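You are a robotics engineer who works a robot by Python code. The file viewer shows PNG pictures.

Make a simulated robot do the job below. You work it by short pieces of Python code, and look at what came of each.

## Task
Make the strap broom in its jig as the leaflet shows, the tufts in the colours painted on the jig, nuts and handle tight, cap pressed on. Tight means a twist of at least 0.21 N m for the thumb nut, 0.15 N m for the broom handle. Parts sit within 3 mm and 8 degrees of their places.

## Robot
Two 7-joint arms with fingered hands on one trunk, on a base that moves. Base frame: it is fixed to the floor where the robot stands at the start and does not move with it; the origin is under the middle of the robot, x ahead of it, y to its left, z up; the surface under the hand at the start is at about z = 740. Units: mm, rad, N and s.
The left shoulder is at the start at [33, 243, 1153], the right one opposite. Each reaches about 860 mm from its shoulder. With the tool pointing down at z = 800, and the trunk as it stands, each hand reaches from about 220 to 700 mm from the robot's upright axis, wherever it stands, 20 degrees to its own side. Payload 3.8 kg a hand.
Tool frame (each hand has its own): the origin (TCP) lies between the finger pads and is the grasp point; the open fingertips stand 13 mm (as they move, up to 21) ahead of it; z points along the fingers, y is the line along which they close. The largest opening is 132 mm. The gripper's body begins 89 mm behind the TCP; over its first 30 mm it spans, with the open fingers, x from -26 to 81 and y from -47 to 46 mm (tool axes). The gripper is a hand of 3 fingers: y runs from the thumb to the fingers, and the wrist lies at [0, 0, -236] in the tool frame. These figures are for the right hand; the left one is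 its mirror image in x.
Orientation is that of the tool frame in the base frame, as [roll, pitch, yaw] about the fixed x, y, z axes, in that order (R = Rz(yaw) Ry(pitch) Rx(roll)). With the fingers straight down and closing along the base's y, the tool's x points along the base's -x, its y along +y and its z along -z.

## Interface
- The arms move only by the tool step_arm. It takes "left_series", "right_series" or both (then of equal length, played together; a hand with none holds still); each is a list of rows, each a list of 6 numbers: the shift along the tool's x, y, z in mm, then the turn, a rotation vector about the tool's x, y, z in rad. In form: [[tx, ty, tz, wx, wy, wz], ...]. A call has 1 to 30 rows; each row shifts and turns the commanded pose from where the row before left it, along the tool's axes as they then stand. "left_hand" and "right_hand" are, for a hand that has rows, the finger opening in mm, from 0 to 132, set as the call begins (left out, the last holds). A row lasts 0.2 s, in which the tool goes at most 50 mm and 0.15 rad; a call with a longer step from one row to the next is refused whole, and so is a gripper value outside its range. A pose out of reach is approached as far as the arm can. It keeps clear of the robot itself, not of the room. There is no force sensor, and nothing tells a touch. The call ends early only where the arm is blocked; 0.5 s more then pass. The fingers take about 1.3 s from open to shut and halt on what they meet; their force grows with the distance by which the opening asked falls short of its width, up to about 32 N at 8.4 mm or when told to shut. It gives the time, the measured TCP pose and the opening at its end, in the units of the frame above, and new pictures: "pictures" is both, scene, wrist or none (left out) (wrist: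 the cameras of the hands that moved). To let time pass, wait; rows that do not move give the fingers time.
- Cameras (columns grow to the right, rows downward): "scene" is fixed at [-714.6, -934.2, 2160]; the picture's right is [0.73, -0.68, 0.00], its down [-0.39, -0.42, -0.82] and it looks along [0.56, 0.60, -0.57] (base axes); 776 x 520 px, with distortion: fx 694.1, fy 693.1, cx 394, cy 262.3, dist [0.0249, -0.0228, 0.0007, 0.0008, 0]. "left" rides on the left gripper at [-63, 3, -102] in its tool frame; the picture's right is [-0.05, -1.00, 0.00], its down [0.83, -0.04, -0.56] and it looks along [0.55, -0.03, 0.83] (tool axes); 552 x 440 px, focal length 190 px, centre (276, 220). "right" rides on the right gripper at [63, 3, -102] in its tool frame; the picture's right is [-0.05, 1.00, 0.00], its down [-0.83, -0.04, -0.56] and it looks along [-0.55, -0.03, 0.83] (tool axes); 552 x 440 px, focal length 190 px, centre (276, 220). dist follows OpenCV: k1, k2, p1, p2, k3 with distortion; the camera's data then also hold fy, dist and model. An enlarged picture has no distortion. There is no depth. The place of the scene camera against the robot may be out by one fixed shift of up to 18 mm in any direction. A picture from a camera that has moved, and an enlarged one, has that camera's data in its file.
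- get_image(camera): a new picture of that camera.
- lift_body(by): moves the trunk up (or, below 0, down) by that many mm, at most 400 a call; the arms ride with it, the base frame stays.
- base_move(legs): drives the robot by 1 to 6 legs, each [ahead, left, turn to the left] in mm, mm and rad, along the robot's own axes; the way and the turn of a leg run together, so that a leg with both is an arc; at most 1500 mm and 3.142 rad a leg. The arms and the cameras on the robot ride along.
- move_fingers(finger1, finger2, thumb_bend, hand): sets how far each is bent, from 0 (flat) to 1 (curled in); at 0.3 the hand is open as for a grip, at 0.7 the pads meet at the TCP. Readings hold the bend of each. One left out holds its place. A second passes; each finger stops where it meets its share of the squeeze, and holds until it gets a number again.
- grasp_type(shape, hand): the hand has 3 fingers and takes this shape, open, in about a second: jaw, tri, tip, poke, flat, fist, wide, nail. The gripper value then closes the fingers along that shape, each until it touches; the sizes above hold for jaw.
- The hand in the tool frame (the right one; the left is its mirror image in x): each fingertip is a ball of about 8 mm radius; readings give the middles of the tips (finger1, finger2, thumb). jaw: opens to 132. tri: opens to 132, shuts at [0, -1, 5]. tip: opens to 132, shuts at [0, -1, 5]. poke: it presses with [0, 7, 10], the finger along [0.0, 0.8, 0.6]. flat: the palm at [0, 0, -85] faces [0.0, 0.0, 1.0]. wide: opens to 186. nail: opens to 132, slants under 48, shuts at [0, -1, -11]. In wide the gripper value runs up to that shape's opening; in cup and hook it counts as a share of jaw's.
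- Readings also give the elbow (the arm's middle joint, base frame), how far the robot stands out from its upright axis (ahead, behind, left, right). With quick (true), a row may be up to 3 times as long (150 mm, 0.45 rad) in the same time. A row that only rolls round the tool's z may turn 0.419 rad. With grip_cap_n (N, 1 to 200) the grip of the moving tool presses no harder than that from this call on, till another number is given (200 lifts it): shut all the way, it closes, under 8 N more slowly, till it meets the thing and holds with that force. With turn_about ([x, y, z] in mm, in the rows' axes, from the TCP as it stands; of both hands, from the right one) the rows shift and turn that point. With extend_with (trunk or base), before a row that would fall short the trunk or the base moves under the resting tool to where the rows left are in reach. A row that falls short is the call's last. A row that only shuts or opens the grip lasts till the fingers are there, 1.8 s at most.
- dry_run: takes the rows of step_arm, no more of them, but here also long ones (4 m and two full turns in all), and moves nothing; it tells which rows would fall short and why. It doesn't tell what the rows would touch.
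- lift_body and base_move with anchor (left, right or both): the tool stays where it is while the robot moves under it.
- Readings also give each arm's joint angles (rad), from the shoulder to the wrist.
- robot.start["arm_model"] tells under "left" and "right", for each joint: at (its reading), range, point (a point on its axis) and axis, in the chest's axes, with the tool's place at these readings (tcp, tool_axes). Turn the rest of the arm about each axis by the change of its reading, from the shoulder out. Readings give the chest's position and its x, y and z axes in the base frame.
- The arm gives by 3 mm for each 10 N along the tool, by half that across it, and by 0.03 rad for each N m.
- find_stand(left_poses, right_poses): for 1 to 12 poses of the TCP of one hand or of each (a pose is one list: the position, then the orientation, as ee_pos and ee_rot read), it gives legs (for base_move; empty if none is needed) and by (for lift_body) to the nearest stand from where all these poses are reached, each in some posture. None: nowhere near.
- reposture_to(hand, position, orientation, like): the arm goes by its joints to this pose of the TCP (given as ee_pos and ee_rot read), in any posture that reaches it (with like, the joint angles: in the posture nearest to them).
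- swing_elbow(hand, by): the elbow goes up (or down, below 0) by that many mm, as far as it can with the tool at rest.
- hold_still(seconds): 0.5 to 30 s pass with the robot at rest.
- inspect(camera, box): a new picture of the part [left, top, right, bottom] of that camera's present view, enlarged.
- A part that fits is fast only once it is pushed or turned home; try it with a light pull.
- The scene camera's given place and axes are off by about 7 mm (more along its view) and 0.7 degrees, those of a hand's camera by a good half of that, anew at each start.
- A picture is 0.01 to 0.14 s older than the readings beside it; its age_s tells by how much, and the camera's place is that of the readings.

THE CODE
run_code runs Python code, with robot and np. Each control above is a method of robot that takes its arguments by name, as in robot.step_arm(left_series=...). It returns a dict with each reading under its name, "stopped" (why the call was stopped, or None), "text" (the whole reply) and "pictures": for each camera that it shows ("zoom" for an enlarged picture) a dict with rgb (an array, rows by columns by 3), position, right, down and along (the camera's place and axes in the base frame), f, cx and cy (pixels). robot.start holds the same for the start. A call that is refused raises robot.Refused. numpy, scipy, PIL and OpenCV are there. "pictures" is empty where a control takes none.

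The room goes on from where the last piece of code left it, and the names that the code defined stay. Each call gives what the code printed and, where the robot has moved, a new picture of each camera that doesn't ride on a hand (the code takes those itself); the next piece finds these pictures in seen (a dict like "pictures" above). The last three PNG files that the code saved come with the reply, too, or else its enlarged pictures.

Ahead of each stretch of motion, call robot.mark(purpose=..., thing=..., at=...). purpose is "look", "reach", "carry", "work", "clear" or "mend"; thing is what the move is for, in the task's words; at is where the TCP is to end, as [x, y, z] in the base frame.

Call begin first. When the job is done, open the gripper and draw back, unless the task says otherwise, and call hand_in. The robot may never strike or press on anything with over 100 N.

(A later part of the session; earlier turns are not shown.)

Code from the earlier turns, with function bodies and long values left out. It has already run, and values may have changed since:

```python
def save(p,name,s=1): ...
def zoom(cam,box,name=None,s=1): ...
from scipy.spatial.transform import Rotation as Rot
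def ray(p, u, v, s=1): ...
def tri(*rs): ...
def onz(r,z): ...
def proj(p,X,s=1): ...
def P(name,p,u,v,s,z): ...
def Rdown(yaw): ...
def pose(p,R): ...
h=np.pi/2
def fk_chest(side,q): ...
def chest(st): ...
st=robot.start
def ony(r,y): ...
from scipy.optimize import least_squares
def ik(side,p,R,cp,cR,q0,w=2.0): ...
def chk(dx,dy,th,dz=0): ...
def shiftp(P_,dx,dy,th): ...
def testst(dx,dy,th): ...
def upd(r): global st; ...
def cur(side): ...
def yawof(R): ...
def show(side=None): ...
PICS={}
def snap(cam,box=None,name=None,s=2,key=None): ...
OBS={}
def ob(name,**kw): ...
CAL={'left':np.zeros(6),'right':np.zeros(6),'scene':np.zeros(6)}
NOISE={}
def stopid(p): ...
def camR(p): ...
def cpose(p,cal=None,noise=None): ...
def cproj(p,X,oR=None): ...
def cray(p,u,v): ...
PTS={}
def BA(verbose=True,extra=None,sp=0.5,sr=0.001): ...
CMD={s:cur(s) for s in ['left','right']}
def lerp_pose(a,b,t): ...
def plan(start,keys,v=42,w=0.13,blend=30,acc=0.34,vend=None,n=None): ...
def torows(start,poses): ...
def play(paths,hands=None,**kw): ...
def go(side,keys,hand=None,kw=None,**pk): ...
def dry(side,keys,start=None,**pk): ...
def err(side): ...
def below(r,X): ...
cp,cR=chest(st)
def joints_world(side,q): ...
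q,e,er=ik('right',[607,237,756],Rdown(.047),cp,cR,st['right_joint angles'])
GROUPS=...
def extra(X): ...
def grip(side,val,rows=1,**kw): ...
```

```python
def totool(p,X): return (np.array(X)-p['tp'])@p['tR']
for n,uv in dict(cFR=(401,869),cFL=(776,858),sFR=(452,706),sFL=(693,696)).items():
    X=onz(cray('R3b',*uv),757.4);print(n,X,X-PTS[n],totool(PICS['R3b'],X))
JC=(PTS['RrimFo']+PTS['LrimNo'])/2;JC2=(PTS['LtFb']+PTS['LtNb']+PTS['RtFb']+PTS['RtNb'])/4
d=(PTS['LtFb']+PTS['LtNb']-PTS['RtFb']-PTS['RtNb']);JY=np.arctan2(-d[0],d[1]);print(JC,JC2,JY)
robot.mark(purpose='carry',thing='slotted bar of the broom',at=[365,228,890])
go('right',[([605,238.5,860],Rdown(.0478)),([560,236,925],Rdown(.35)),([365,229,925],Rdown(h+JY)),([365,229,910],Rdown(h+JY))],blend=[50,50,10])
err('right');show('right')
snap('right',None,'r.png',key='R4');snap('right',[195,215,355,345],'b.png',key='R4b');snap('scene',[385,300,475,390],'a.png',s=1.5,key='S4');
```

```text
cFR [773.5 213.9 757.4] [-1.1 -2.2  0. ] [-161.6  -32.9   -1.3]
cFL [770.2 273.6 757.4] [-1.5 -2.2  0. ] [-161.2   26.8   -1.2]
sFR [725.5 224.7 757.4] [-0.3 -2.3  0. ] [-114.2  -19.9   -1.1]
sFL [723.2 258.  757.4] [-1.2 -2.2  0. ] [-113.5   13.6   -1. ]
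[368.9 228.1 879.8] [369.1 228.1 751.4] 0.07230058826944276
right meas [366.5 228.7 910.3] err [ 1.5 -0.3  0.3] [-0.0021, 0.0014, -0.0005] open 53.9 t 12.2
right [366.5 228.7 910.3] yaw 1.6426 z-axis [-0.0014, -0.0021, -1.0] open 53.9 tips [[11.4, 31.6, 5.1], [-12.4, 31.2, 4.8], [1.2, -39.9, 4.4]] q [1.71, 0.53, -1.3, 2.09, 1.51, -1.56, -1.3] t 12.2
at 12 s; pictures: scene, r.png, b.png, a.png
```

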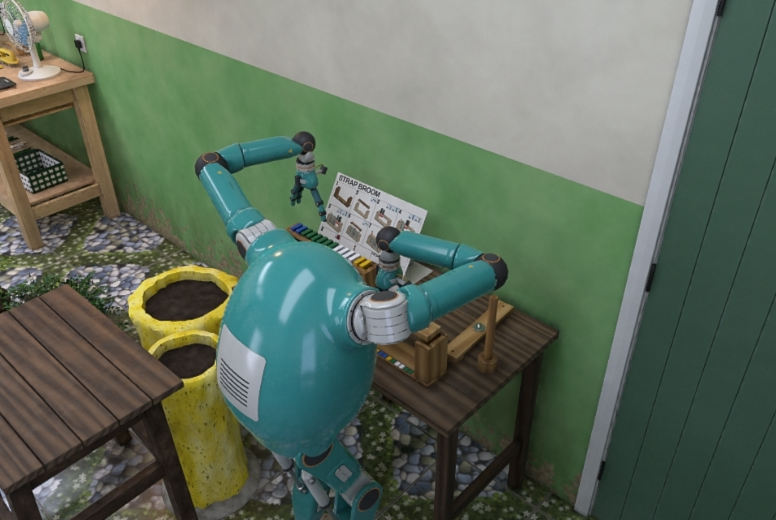

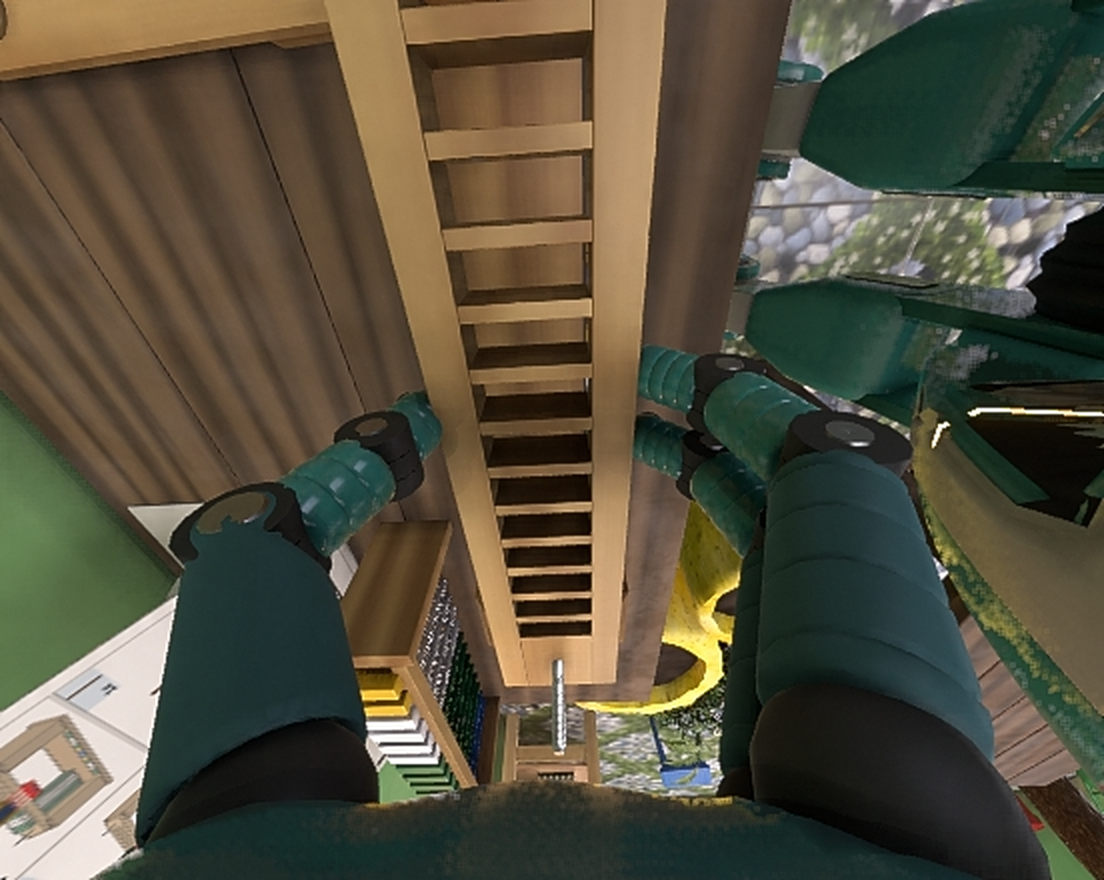

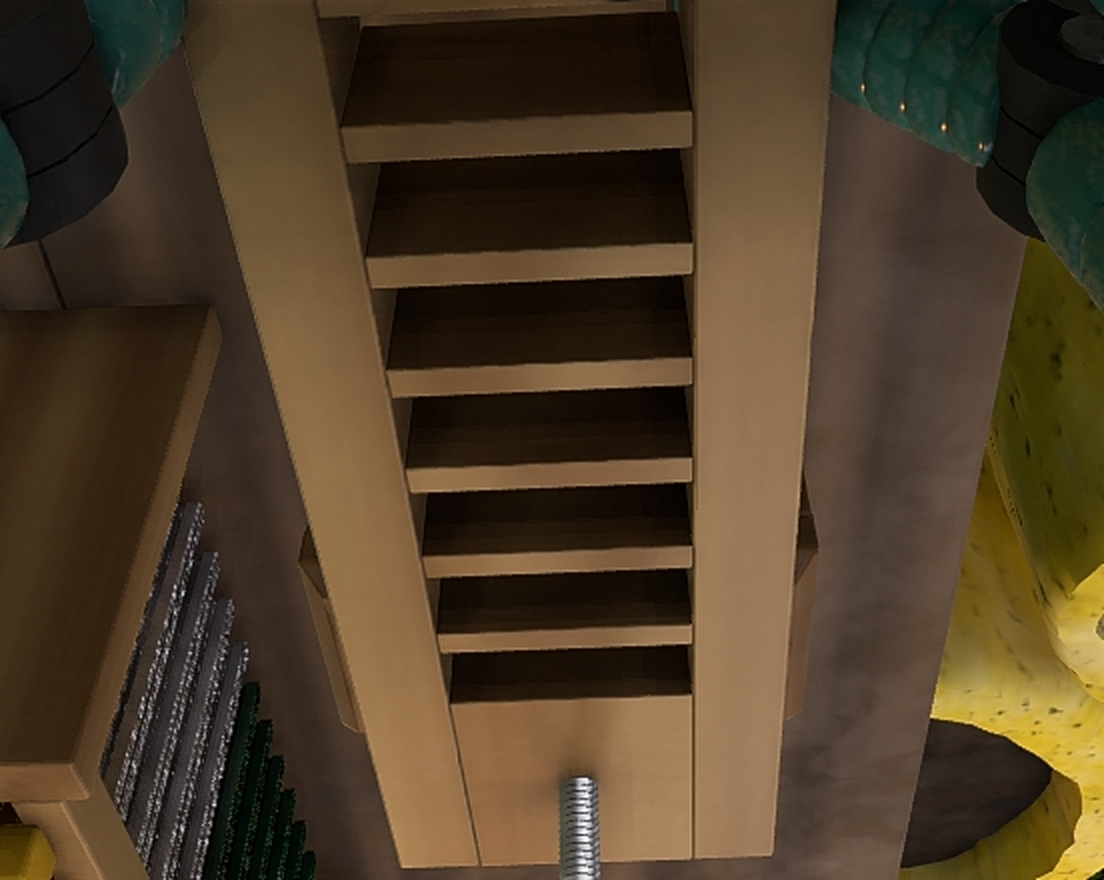

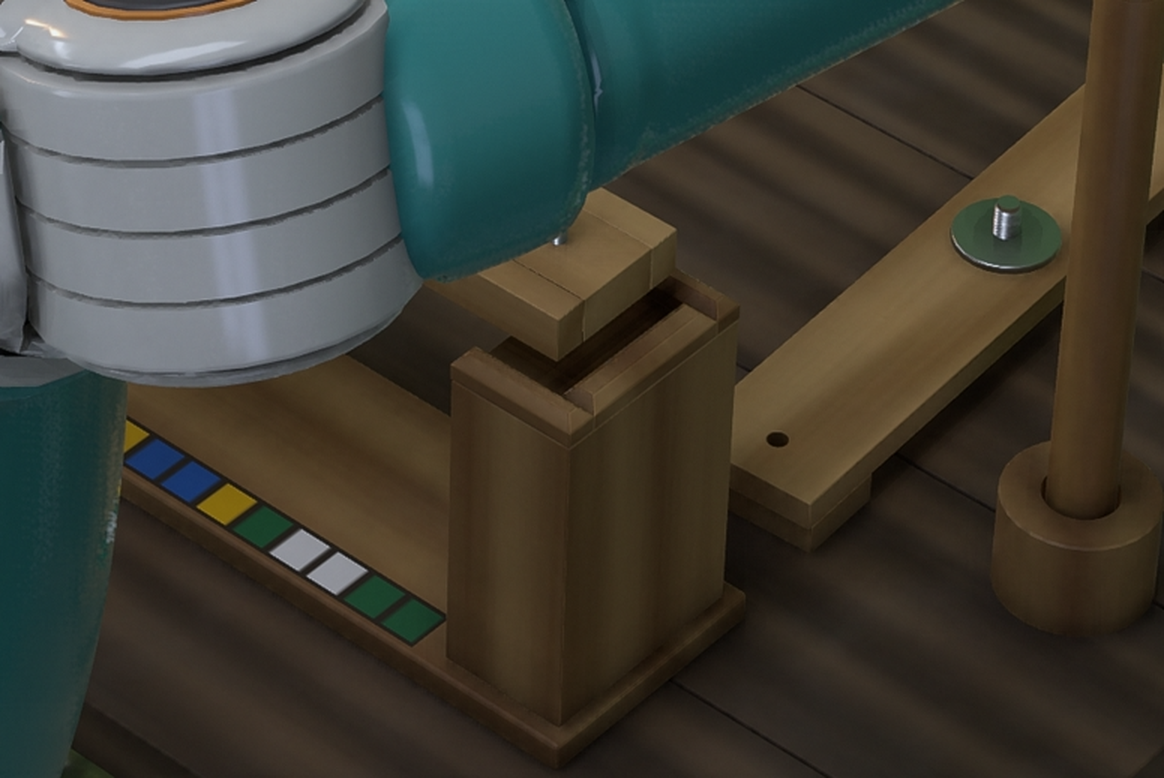

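```python
ob('LrimFi',R4b=(299,562));ob('LrimNi',R4b=(818,552),R1b=(531,131),zL1=(321,648));ob('LrimFo',R4b=(343,720),R1b=(697,775),zL1=(212,378));ob('LrimNo',R4b=(803,710));ob('rackRNo',R4b=(72,763))
ob('RrimNo',S4=(571,434));ob('RrimFo',S4=(740,307));ob('stripRN',S4=(414,645));ob('holeN',S4=(777,439))
ob('RrimNi',S4=(451,365),R1a=(471,117),zR2=(436,342));ob('RrimFi',R1a=(684,785),zR2=(411,757))
del OBS[('RtNb','S1b')]
GROUPS[3]+=['LrimNi','LrimFo','RrimNi','RrimFi']
BA(extra=extra,verbose=False)
rim=['LrimFi','LrimNi','LrimFo','LrimNo','RrimNo','RrimFo','RrimNi','RrimFi']
for n in rim: print(n,PTS[n])
JC=np.mean([PTS[n] for n in rim],0);d=np.mean([PTS[n] for n in rim[:4]],0)-np.mean([PTS[n] for n in rim[4:]],0);JY=np.arctan2(-d[0],d[1]);print('jig',JC,JY)
print('seat z',below(cray('R1b',386,813),PTS['LrimFi']),below(cray('R1b',504,151),PTS['LrimNi']),below(cray('S4',569,450),PTS['RrimNo']))
# comb in hand by PnP with known size
def pnp(key,model,uvs,x0):
    p=PICS[key];M=np.array(model,float)
    f=lambda x:(cproj(p,M@Rot.from_rotvec(x[3:]).as_matrix().T+x[:3])-np.array(uvs)).ravel()
    r=least_squares(f,x0);return r.x,r.fun
Lc=np.linalg.norm(PTS['cFR']-PTS['cNR'])/2;print('comb len',2*Lc,'w',np.linalg.norm(PTS['cFR']-PTS['cFL']))
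zt=cur('right')[0][2]+(PTS['cFR'][2]-PICS['R3b']['tp'][2])
for n,uv in dict(cFR=(399,868),cFL=(774,856),sFR=(450,706),sFL=(691,695)).items(): print(n,onz(cray('R4b',*uv),zt))
for n,uv in dict(a=(404,8),b=(594,-1),c=(428,160),d=(594,147)).items(): print(n,onz(cray('R4',*uv),zt))
print('scene',onz(cray('S4',557,320),zt),onz(cray('S4',676,227),zt))
```

```text
cost 74.67183974214208 nobs 134
left [ 0.9  0.2 -3.6] [0.0071, 0.0005, -0.0023] sd [1.1 1.6 2.1] [0.0023, 0.0016, 0.0018]
right [1.1 1.3 5.9] [-0.0021, -0.0014, -0.0001] sd [0.6 1.4 2. ] [0.0015, 0.0014, 0.0017]
scene [ 0.6 -0.3  5.6] [0.0061, 0.0048, 0.0027] sd [4.3 3.9 5. ] [0.0017, 0.0021, 0.0023]
  bad y1NR L1b [-4.8  2.6]
  bad y1NR R1d [0.9 5.4]
  bad LrimNi R4b [-0.2 -4.7]
  bad LrimNi zL1 [-3.7  2.1]
LrimFi [405.3 361.1 879.2]
LrimNi [320.1 354.6 879.5]
LrimFo [401.7 410.5 879.2]
LrimNo [316.6 404.  879.4]
RrimNo [342.4  46.1 879.4]
RrimFo [427.9  52.  879.2]
RrimNi [339.   95.9 879.2]
RrimFi [424.3 101.9 879.4]
jig [372.2 228.3 879.3] 0.07256553306592212
seat z (np.float64(873.8030484100047), np.float64(0.06369806118744314)) (np.float64(872.6798319247614), np.float64(0.4798888646684465)) (np.float64(872.8544113441142), np.float64(0.03908604095473791))
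comb len 329.42199735842155 w 59.656374166788055
cFR [387.4 395.2 910.5]
cFL [327.6 390.1 910.5]
sFR [377.9 346.9 910.5]
sFL [344.5 343.4 910.5]
a [392.8 143.5 910.5]
b [359.7 141.7 910.5]
c [392.  164.8 910.5]
d [358.1 162.  910.5]
scene [352.6  62.9 910.5] [413.4  68.6 910.5]
at 12 s; pictures: none, as the robot has not moved
```

```python
p0=CMD['right'][0];R_=CMD['right'][1]
go('right',[(p0+[2.7,-0.3,-6],R_),(p0+[2.7,-0.3,-22.5],R_)],v=9,blend=3,acc=.6,vend=3)
err('right')
snap('right',[195,215,355,345],'b.png',key='R5b');snap('scene',[395,310,465,370],'a.png',s=1.5,key='S5');snap('left',[420,170,552,270],'c.png',key='L5');
```

```text
!! off right [1.6 0.2 6.6] 0.004
t: 13.2
left_ee_pos: [444.4, 699.0, 1010.3]
left_ee_rot: [-3.141, -0.001, -3.14]
left_opening: 132.1
left_shape: jaw
left_bend: [0.3, 0.3, 0.3]
left_fingertips: [[-12.1, 73.4, 5.0], [11.4, 74.0, 4.7], [-0.4, -75.1, 5.2]]
left_joint angles: [0.361, 1.852, -0.052, 1.763, -1.295, 1.562, -1.295]
left_elbow: [153.8, 752.7, 1242.3]
right_ee_pos: [369.3, 228.9, 894.1]
right_ee_rot: [3.14, 0.002, -1.501]
right_opening: 53.4
right_shape: jaw
right_bend: [0.56, 0.56, 0.51]
right_fingertips: [[11.4, 31.6, 5.1], [-12.5, 31.2, 4.6], [0.8, -39.1, 3.2]]
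right_joint angles: [1.682, 0.525, -1.33, 2.07, 1.468, 
Traceback (most recent call last):
  File "code23", line 3, in <module>
    go('right',[(p0+[2.7,-0.3,-6],R_),(p0+[2.7,-0.3,-22.5],R_)],v=9,blend=3,acc=.6,vend=3)
    ~~^^^^^^^^^^^^^^^^^^^^^^^^^^^^^^^^^^^^^^^^^^^^^^^^^^^^^^^^^^^^^^^^^^^^^^^^^^^^^^^^^^^^
  File "code16", line 52, in go
    return play({side:plan(CMD[side],keys,**pk)},{side:hand},**(kw or {}))
  File "code16", line 49, in play
    if bad: raise RuntimeError('move fell short')
            ^^^^^^^^^^^^^^^^^^^^^^^^^^^^^^^^^^^^^
RuntimeError: move fell short
at 13 s; pictures: scene
```

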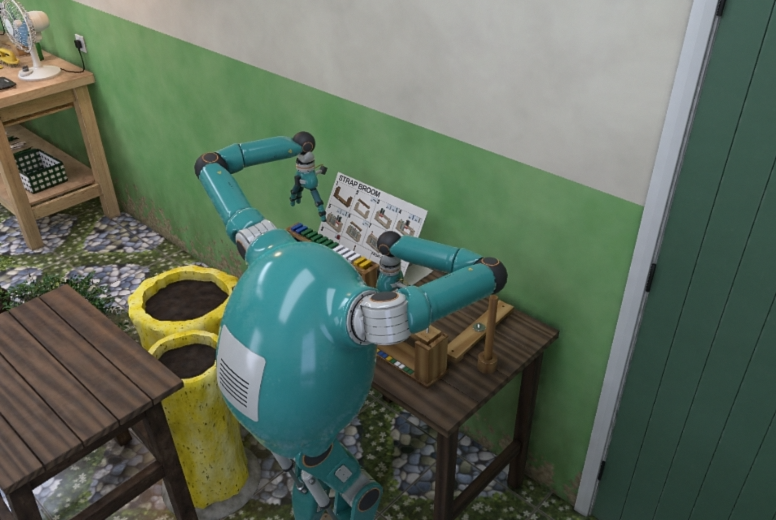

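```python
err('right')
snap('right',[215,255,335,350],'b.png',key='R5b');snap('scene',[395,310,465,370],'a.png',s=1.5,key='S5');snap('left',[420,170,552,270],'c.png',key='L5');
```

```text
right meas [369.3 228.9 894.1] err [1.6 0.2 6.6] [0.0019, 0.0017, -0.0025] open 53.4 t 13.2
at 13 s; pictures: b.png, a.png, c.png
```

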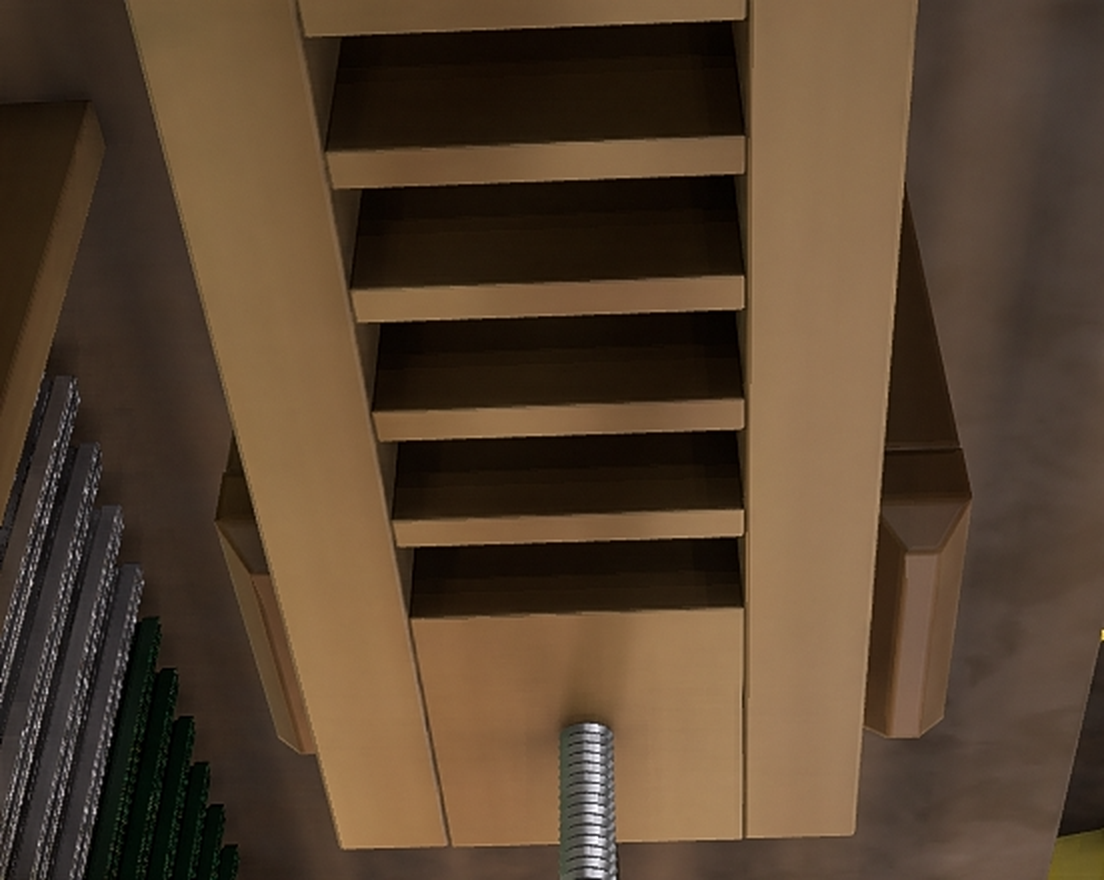

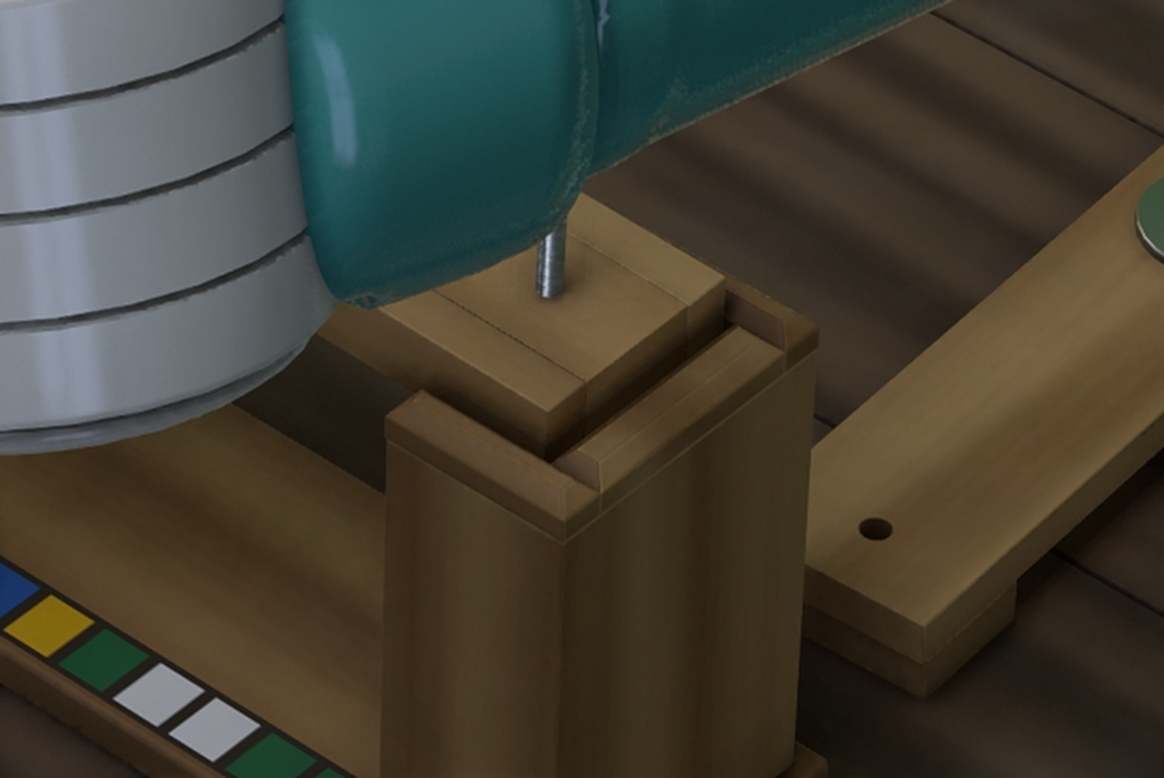

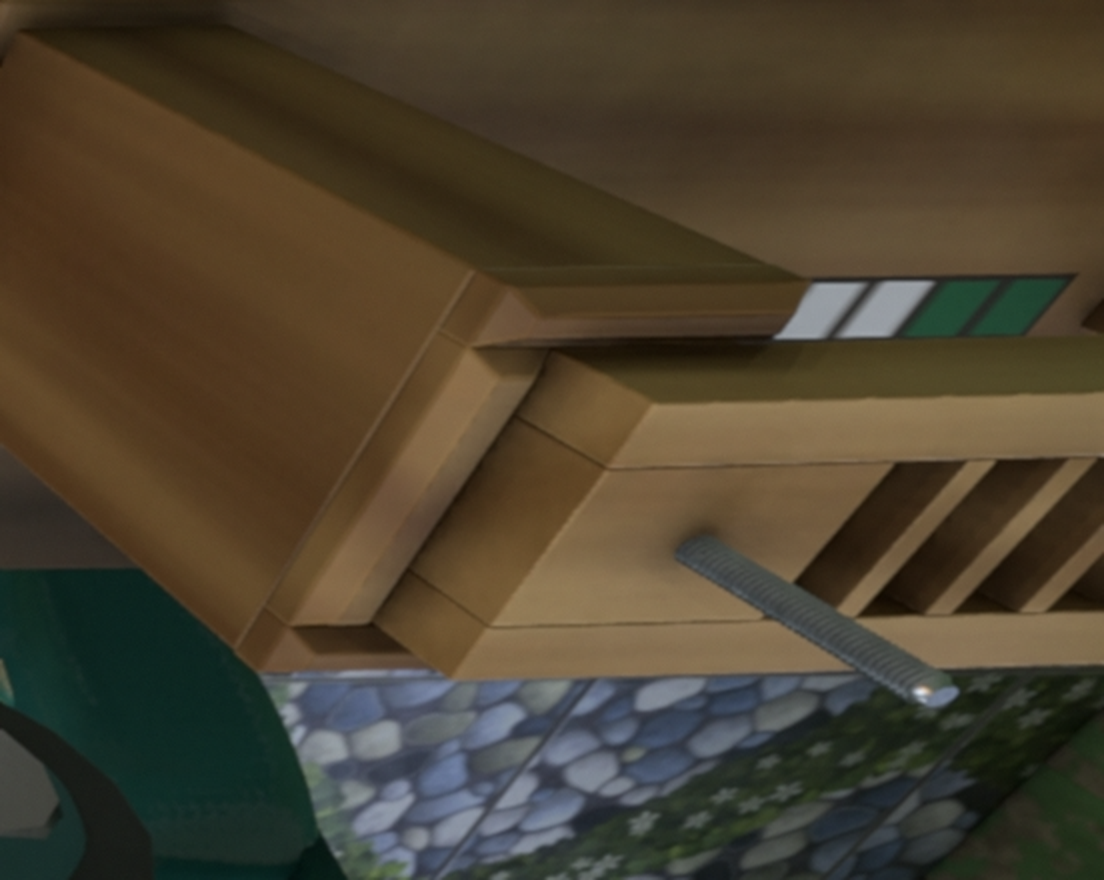

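```python
ob('LrimFi',R5b=(216,521),L5=(808,281));ob('LrimNi',R5b=(971,497));ob('LrimNo',R5b=(943,718),L5=(259,672));ob('LrimFo',R5b=(278,736),L5=(501,289))
ob('k5F',R5b=(340,849),L5=(651,404));ob('k5N',R5b=(856,834),L5=(453,678));ob('k5sF',R5b=(411,618),L5=(895,463))
ob('RrimNo',S5=(566,523));ob('RrimFo',S5=(819,329));ob('RrimNi',S5=(386,417));ob('holeN',S5=(875,528))
del OBS[('LrimNi','R4b')]
BA(extra=extra,verbose=False)
for n in rim+['k5F','k5N','k5sF']: print(n,PTS[n])
JC=np.mean([PTS[n] for n in rim],0);d=np.mean([PTS[n] for n in rim[:4]],0)-np.mean([PTS[n] for n in rim[4:]],0);JY=np.arctan2(-d[0],d[1]);print('jig',JC,JY)
JR=Rot.from_euler('z',JY).as_matrix()
def toJ(X): return (np.array(X)-[JC[0],JC[1],0])@JR
def fromJ(x): return JR@np.array(x,float)+[JC[0],JC[1],0]
for n in ['k5F','k5N','k5sF']+rim: print(n,toJ(PTS[n]))
for z in (890,893,896): print(z,toJ(onz(cray('S5',547,412),z)),toJ(onz(cray('S5',724,279),z)))
print('rim inner',toJ(onz(cray('R1b',765,204),JC[2])),toJ(onz(cray('R1b',636,704),JC[2])),toJ(onz(cray('R1a',262,267),JC[2])),toJ(onz(cray('R1a',447,735),JC[2])))
```

```text
cost 79.70361976954217 nobs 150
left [ 1.  -0.3 -4.1] [0.0065, 0.0004, -0.0025] sd [1.  1.6 2.2] [0.0021, 0.0016, 0.0017]
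right [0.8 1.6 6.3] [-0.0018, -0.0007, 0.0001] sd [0.5 1.4 2.1] [0.0013, 0.0013, 0.0016]
scene [ 0.6 -1.4  7.3] [0.0055, 0.005, 0.0025] sd [3.9 3.8 4.8] [0.0016, 0.002, 0.0021]
  bad LrimFi L1b [ 4.1 -1.2]
  bad y1NR L1b [-4.9  2.6]
  bad LrimFo L5 [ 2.  -3.5]
  bad y1NR R1d [0.9 5.6]
LrimFi [405.6 360.7 879.2]
LrimNi [320.5 354.3 879.3]
LrimFo [402.  410.4 879.1]
LrimNo [316.9 403.7 879.4]
RrimNo [342.9  45.9 879.3]
RrimFo [428.2  51.8 879.1]
RrimNi [339.4  95.7 879.2]
RrimFi [424.7 101.7 879.3]
k5F [391.4 396.2 898. ]
k5N [332.2 391.  898.1]
k5sF [381.8 346.9 897.3]
jig [372.5 228.  879.2] 0.0729072474255782
k5F [ 31.  166.4 898. ]
k5N [-28.4 165.5 898.1]
k5sF [ 17.9 117.9 897.3]
LrimFi [ 42.7 130.  879.2]
LrimNi [-42.7 129.7 879.3]
LrimFo [ 42.7 179.8 879.1]
LrimNo [-42.7 179.2 879.4]
RrimNo [ -42.9 -179.5  879.3]
RrimFo [  42.7 -179.8  879.1]
RrimNi [ -42.7 -129.6  879.2]
RrimFi [  42.8 -129.8  879.3]
890 [ -28.  -161.9  890. ] [  31.2 -161.9  890. ]
893 [ -30.7 -164.   893. ] [  28.4 -164.1  893. ]
896 [ -33.4 -166.2  896. ] [  25.6 -166.3  896. ]
rim inner [-30.7 165.5 879.2] [ 30.6 165.9 879.2] [ -30.9 -165.7  879.2] [  30.7 -165.9  879.2]
at 13 s; pictures: none, as the robot has not moved
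```

```python
p0=CMD['right'][0];R_=CMD['right'][1];dl=JR@np.array([-0.9,-1.5,0])
robot.mark(purpose='carry',thing='slotted bar of the broom',at=list(p0+dl))
play({'right':[(p0+[0,0,5]+dl*.3,R_),(p0+[0,0,7.5]+dl,R_),(p0+[0,0,7.5]+dl,R_),(p0+[0,0,5]+dl,R_),(p0+[0,0,2.5]+dl,R_),(p0+[0,0,0.5]+dl,R_)]})
err('right')
snap('scene',[395,310,465,370],'a.png',s=1.5,key='S6');snap('left',[420,170,552,270],'c.png',key='L6');
```

```text
right meas [368.  227.5 891.6] err [1.1 0.4 3.6] [0.001, -0.0005, -0.0025] open 53.9 t 14.6
at 15 s; pictures: scene, a.png, c.png
```

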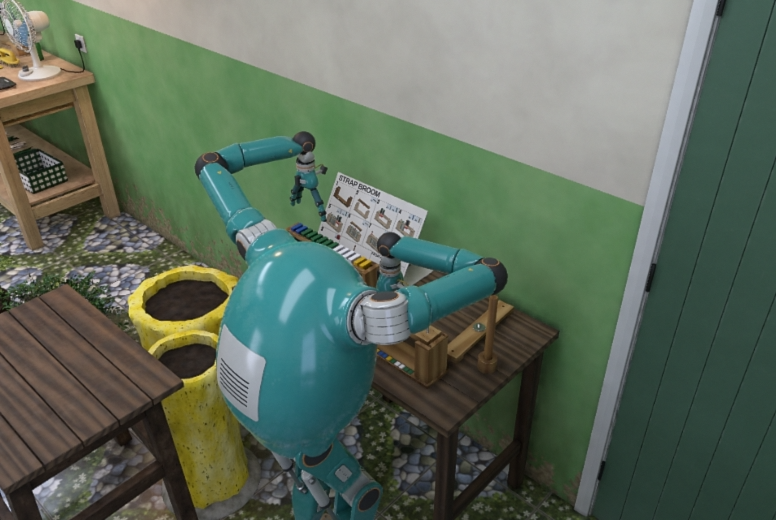

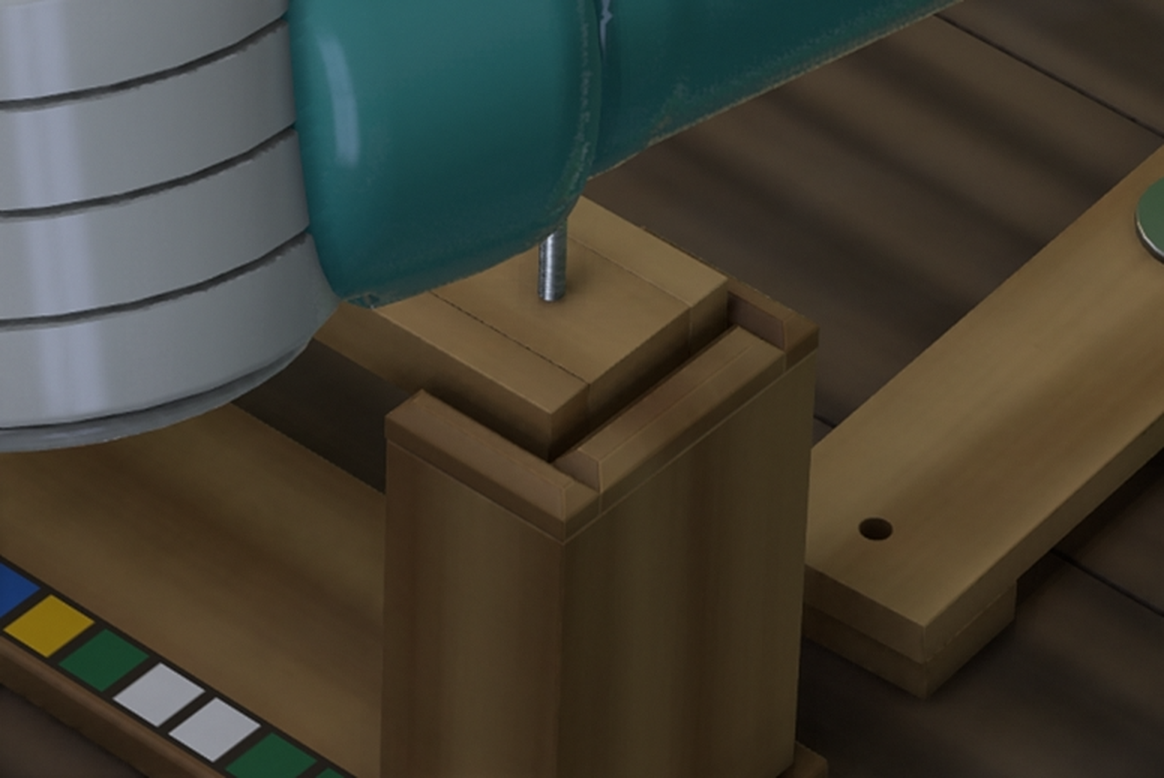

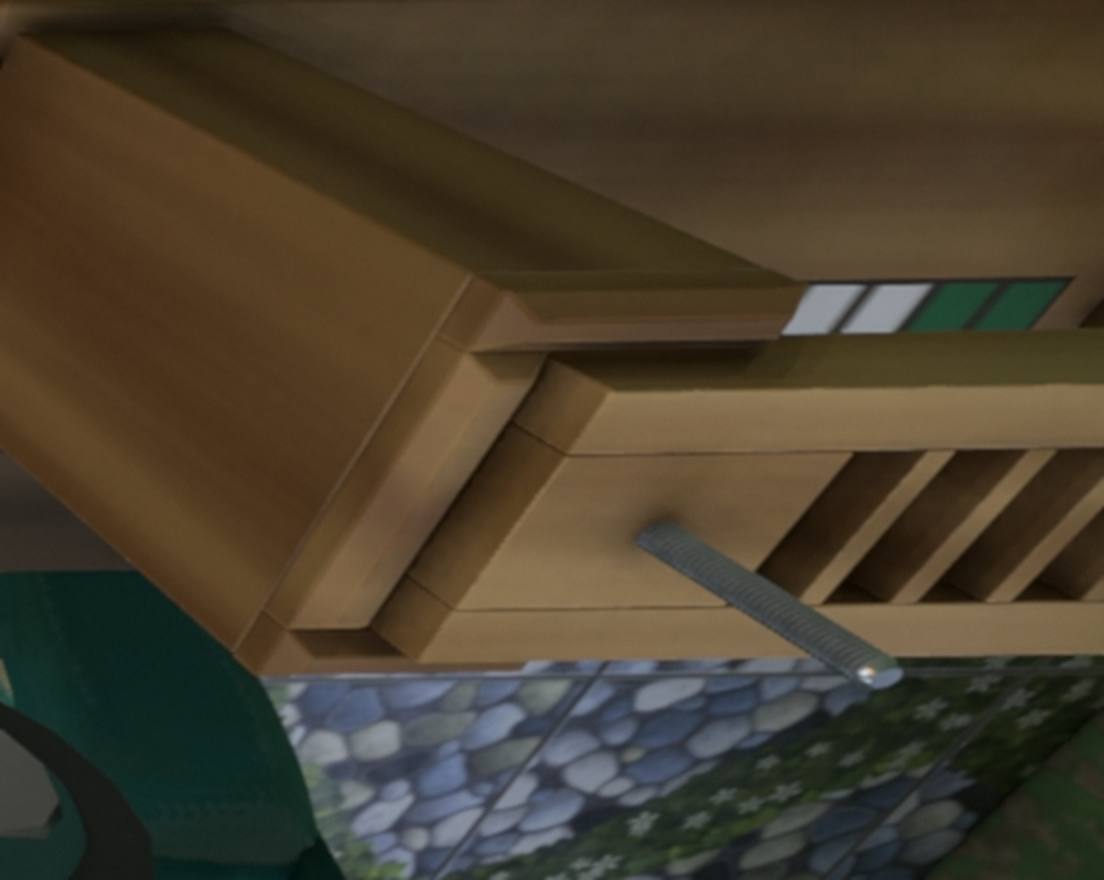

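```python
RJ=Rdown(h+JY)
robot.mark(purpose='clear',thing='slotted bar of the broom',at=[385,-70,1000])
p0=CMD['right'][0]
play({'right':[(p0+[0,0,1.5],CMD['right'][1]),(p0+[0,0,3],CMD['right'][1]),(p0+[0,0,3],CMD['right'][1])]+plan((p0+[0,0,3],CMD['right'][1]),[(p0+[0,0,90],RJ),([385,-70,1000],RJ)],blend=60)},{'right':100})
err('right');show('right');print(st['right_elbow'])
snap('right',None,'r.png',key='R7');snap('right',[205,195,345,345],'b.png',key='R7b')
H={}
for i,c in {14:[(122,355),(208,353),(250,588),(190,588)],13:[(252,352),(336,350),(372,585),(308,586)],12:[(386,349),(468,347),(492,582),(426,582)],11:[(519,346),(598,344),(615,579),(546,579)],10:[(652,342),(731,341),(736,577),(667,577)],9:[(784,340),(864,338),(858,575),(789,575)],8:[(916,337),(998,335),(977,572),(912,573)]}.items():
    Q=np.array([onz(cray('L1a',*uv),PTS['y1NR'][2]) for uv in c]);H[i]=Q.mean(0);print(i,H[i],'len',np.linalg.norm(Q[0]+Q[1]-Q[2]-Q[3])/2,'w',np.linalg.norm(Q[0]+Q[3]-Q[2]-Q[1])/2)
for i,c in {7:[(132,202),(194,201),(166,390),(115,391)],6:[(240,199),(304,198),(265,388),(212,389)],5:[(349,196),(413,195),(362,386),(308,387)],4:[(457,194),(521,193),(459,385),(405,385)],3:[(566,192),(631,191),(556,383),(502,383)],2:[(675,190),(740,189),(654,381),(600,381)],1:[(784,188),(850,187),(751,379),(698,379)]}.items():
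    Q=np.array([onz(cray('L1b',*uv),PTS['y1NR'][2]) for uv in c]);H[i]=Q.mean(0);print(i,H[i],'len',np.linalg.norm(Q[0]+Q[1]-Q[2]-Q[3])/2,'w',np.linalg.norm(Q[0]+Q[3]-Q[2]-Q[1])/2)
```

```text
right meas [ 386.2  -68.5 1001.5] err [1.2 1.5 1.5] [0.002, -0.0004, -0.0011] open 98.5 t 17.9
right [ 386.2  -68.5 1001.5] yaw 1.6426 z-axis [0.0004, 0.002, -1.0] open 98.5 tips [[11.3, 57.8, 5.1], [-12.1, 57.1, 4.6], [0.2, -59.4, 3.9]] q [1.44, 1.64, -0.92, 2.39, 1.85, -1.57, -2.08] t 17.9
[236.2, -329.4, 1230.5]
14 [470.4 813.5 882.1] len 43.72622873600645 w 14.831242662903747
13 [472.3 788.1 882.1] len 43.67879762337158 w 15.061549132421337
12 [474.2 762.4 882.1] len 43.44695126395761 w 15.024113588439894
11 [476.1 736.7 882.1] len 43.3190797288609 w 15.023873592305831
10 [478.  710.9 882.1] len 43.487806578465495 w 14.988230210747025
9 [479.8 685.2 882.1] len 43.505776567554165 w 15.058528839127703
8 [481.6 659.6 882.1] len 43.50113595717898 w 14.780303667592959
7 [483.3 633.7 882.1] len 43.52313386455486 w 14.240923968613687
6 [485.2 607.7 882.1] len 43.630909225858446 w 14.71032103587803
5 [487.2 581.9 882.1] len 43.721689729311386 w 14.805687758289785
4 [488.9 556.3 882.1] len 43.7514211689132 w 14.817808804692914
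3 [490.7 530.5 882.1] len 43.636344840370164 w 14.910812267099137
2 [492.5 504.7 882.1] len 43.53759627570573 w 14.88459137967086
1 [494.3 479.  882.1] len 43.428349319640176 w 14.844164594223852
at 18 s; pictures: scene, r.png, b.png
```

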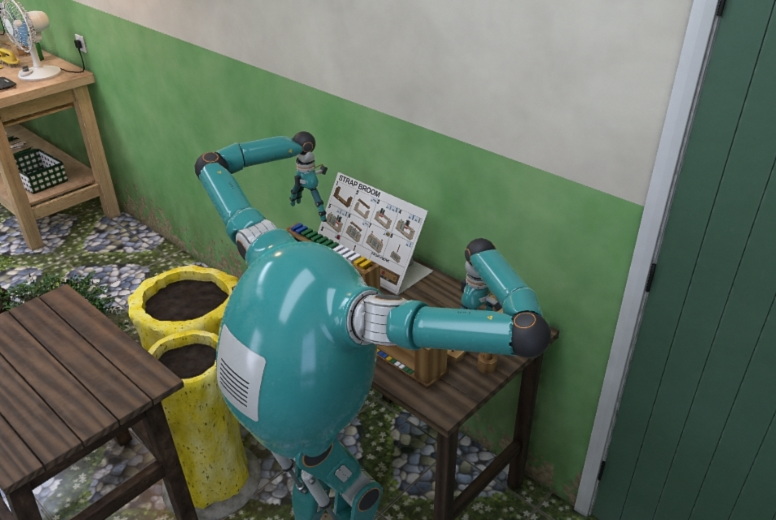

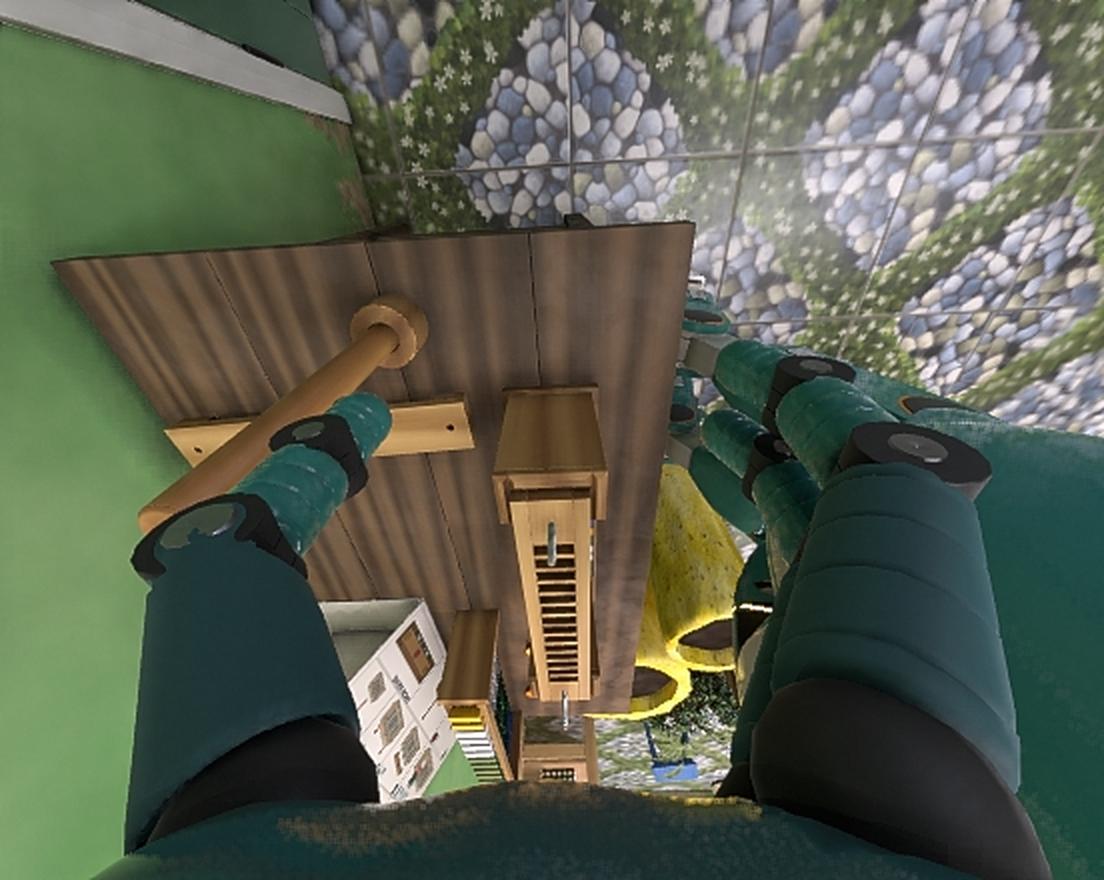

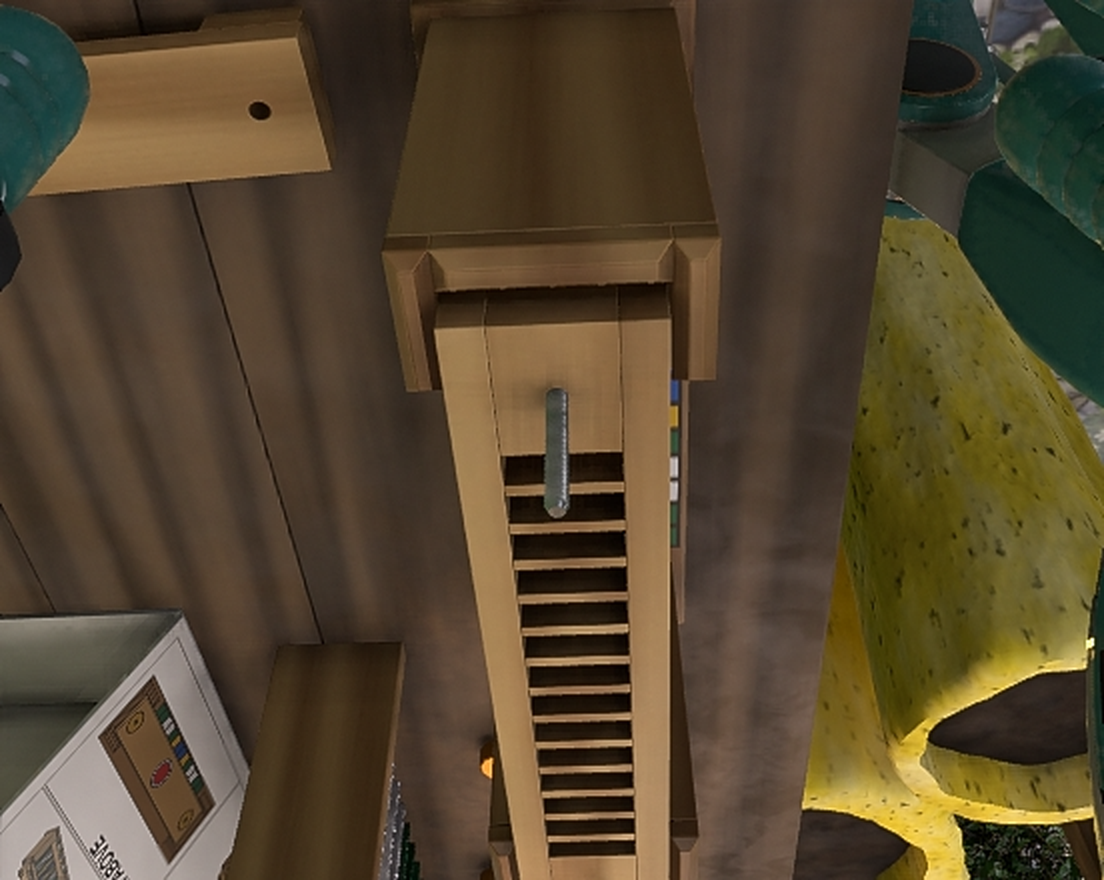

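```python
CMD['left']=cur('left')
RK=Rdown(h+0.0714)
robot.mark(purpose='reach',thing='green tuft',at=[483.3,633.7,884])
go('left',[([483.3,633.7,960],Rdown(h*0.8)),([483.3,633.7,925],RK)],hand=60,blend=40,w=0.145)
err('left');show('left');print(st['left_elbow'])
snap('left',None,'l.png',key='L8');snap('left',[190,90,370,260],'a.png',key='L8a');snap('left',[270,180,490,360],'b.png',key='L8b');
```

```text
left meas [483.1 632.3 925.1] err [-0.2 -1.4  0.1] [0.0042, -0.0023, -0.0016] open 59.6 t 21.0
left [483.1 632.3 925.1] yaw 1.6406 z-axis [0.0023, 0.0042, -1.0] open 59.6 tips [[-11.5, 37.9, 5.3], [12.4, 38.2, 5.1], [0.0, -38.1, 3.7]] q [0.73, 1.5, -0.39, 1.85, -1.6, 1.64, 0.58] t 21.0
[211.3, 749.4, 1142.4]
at 21 s; pictures: scene, l.png, a.png, b.png
```

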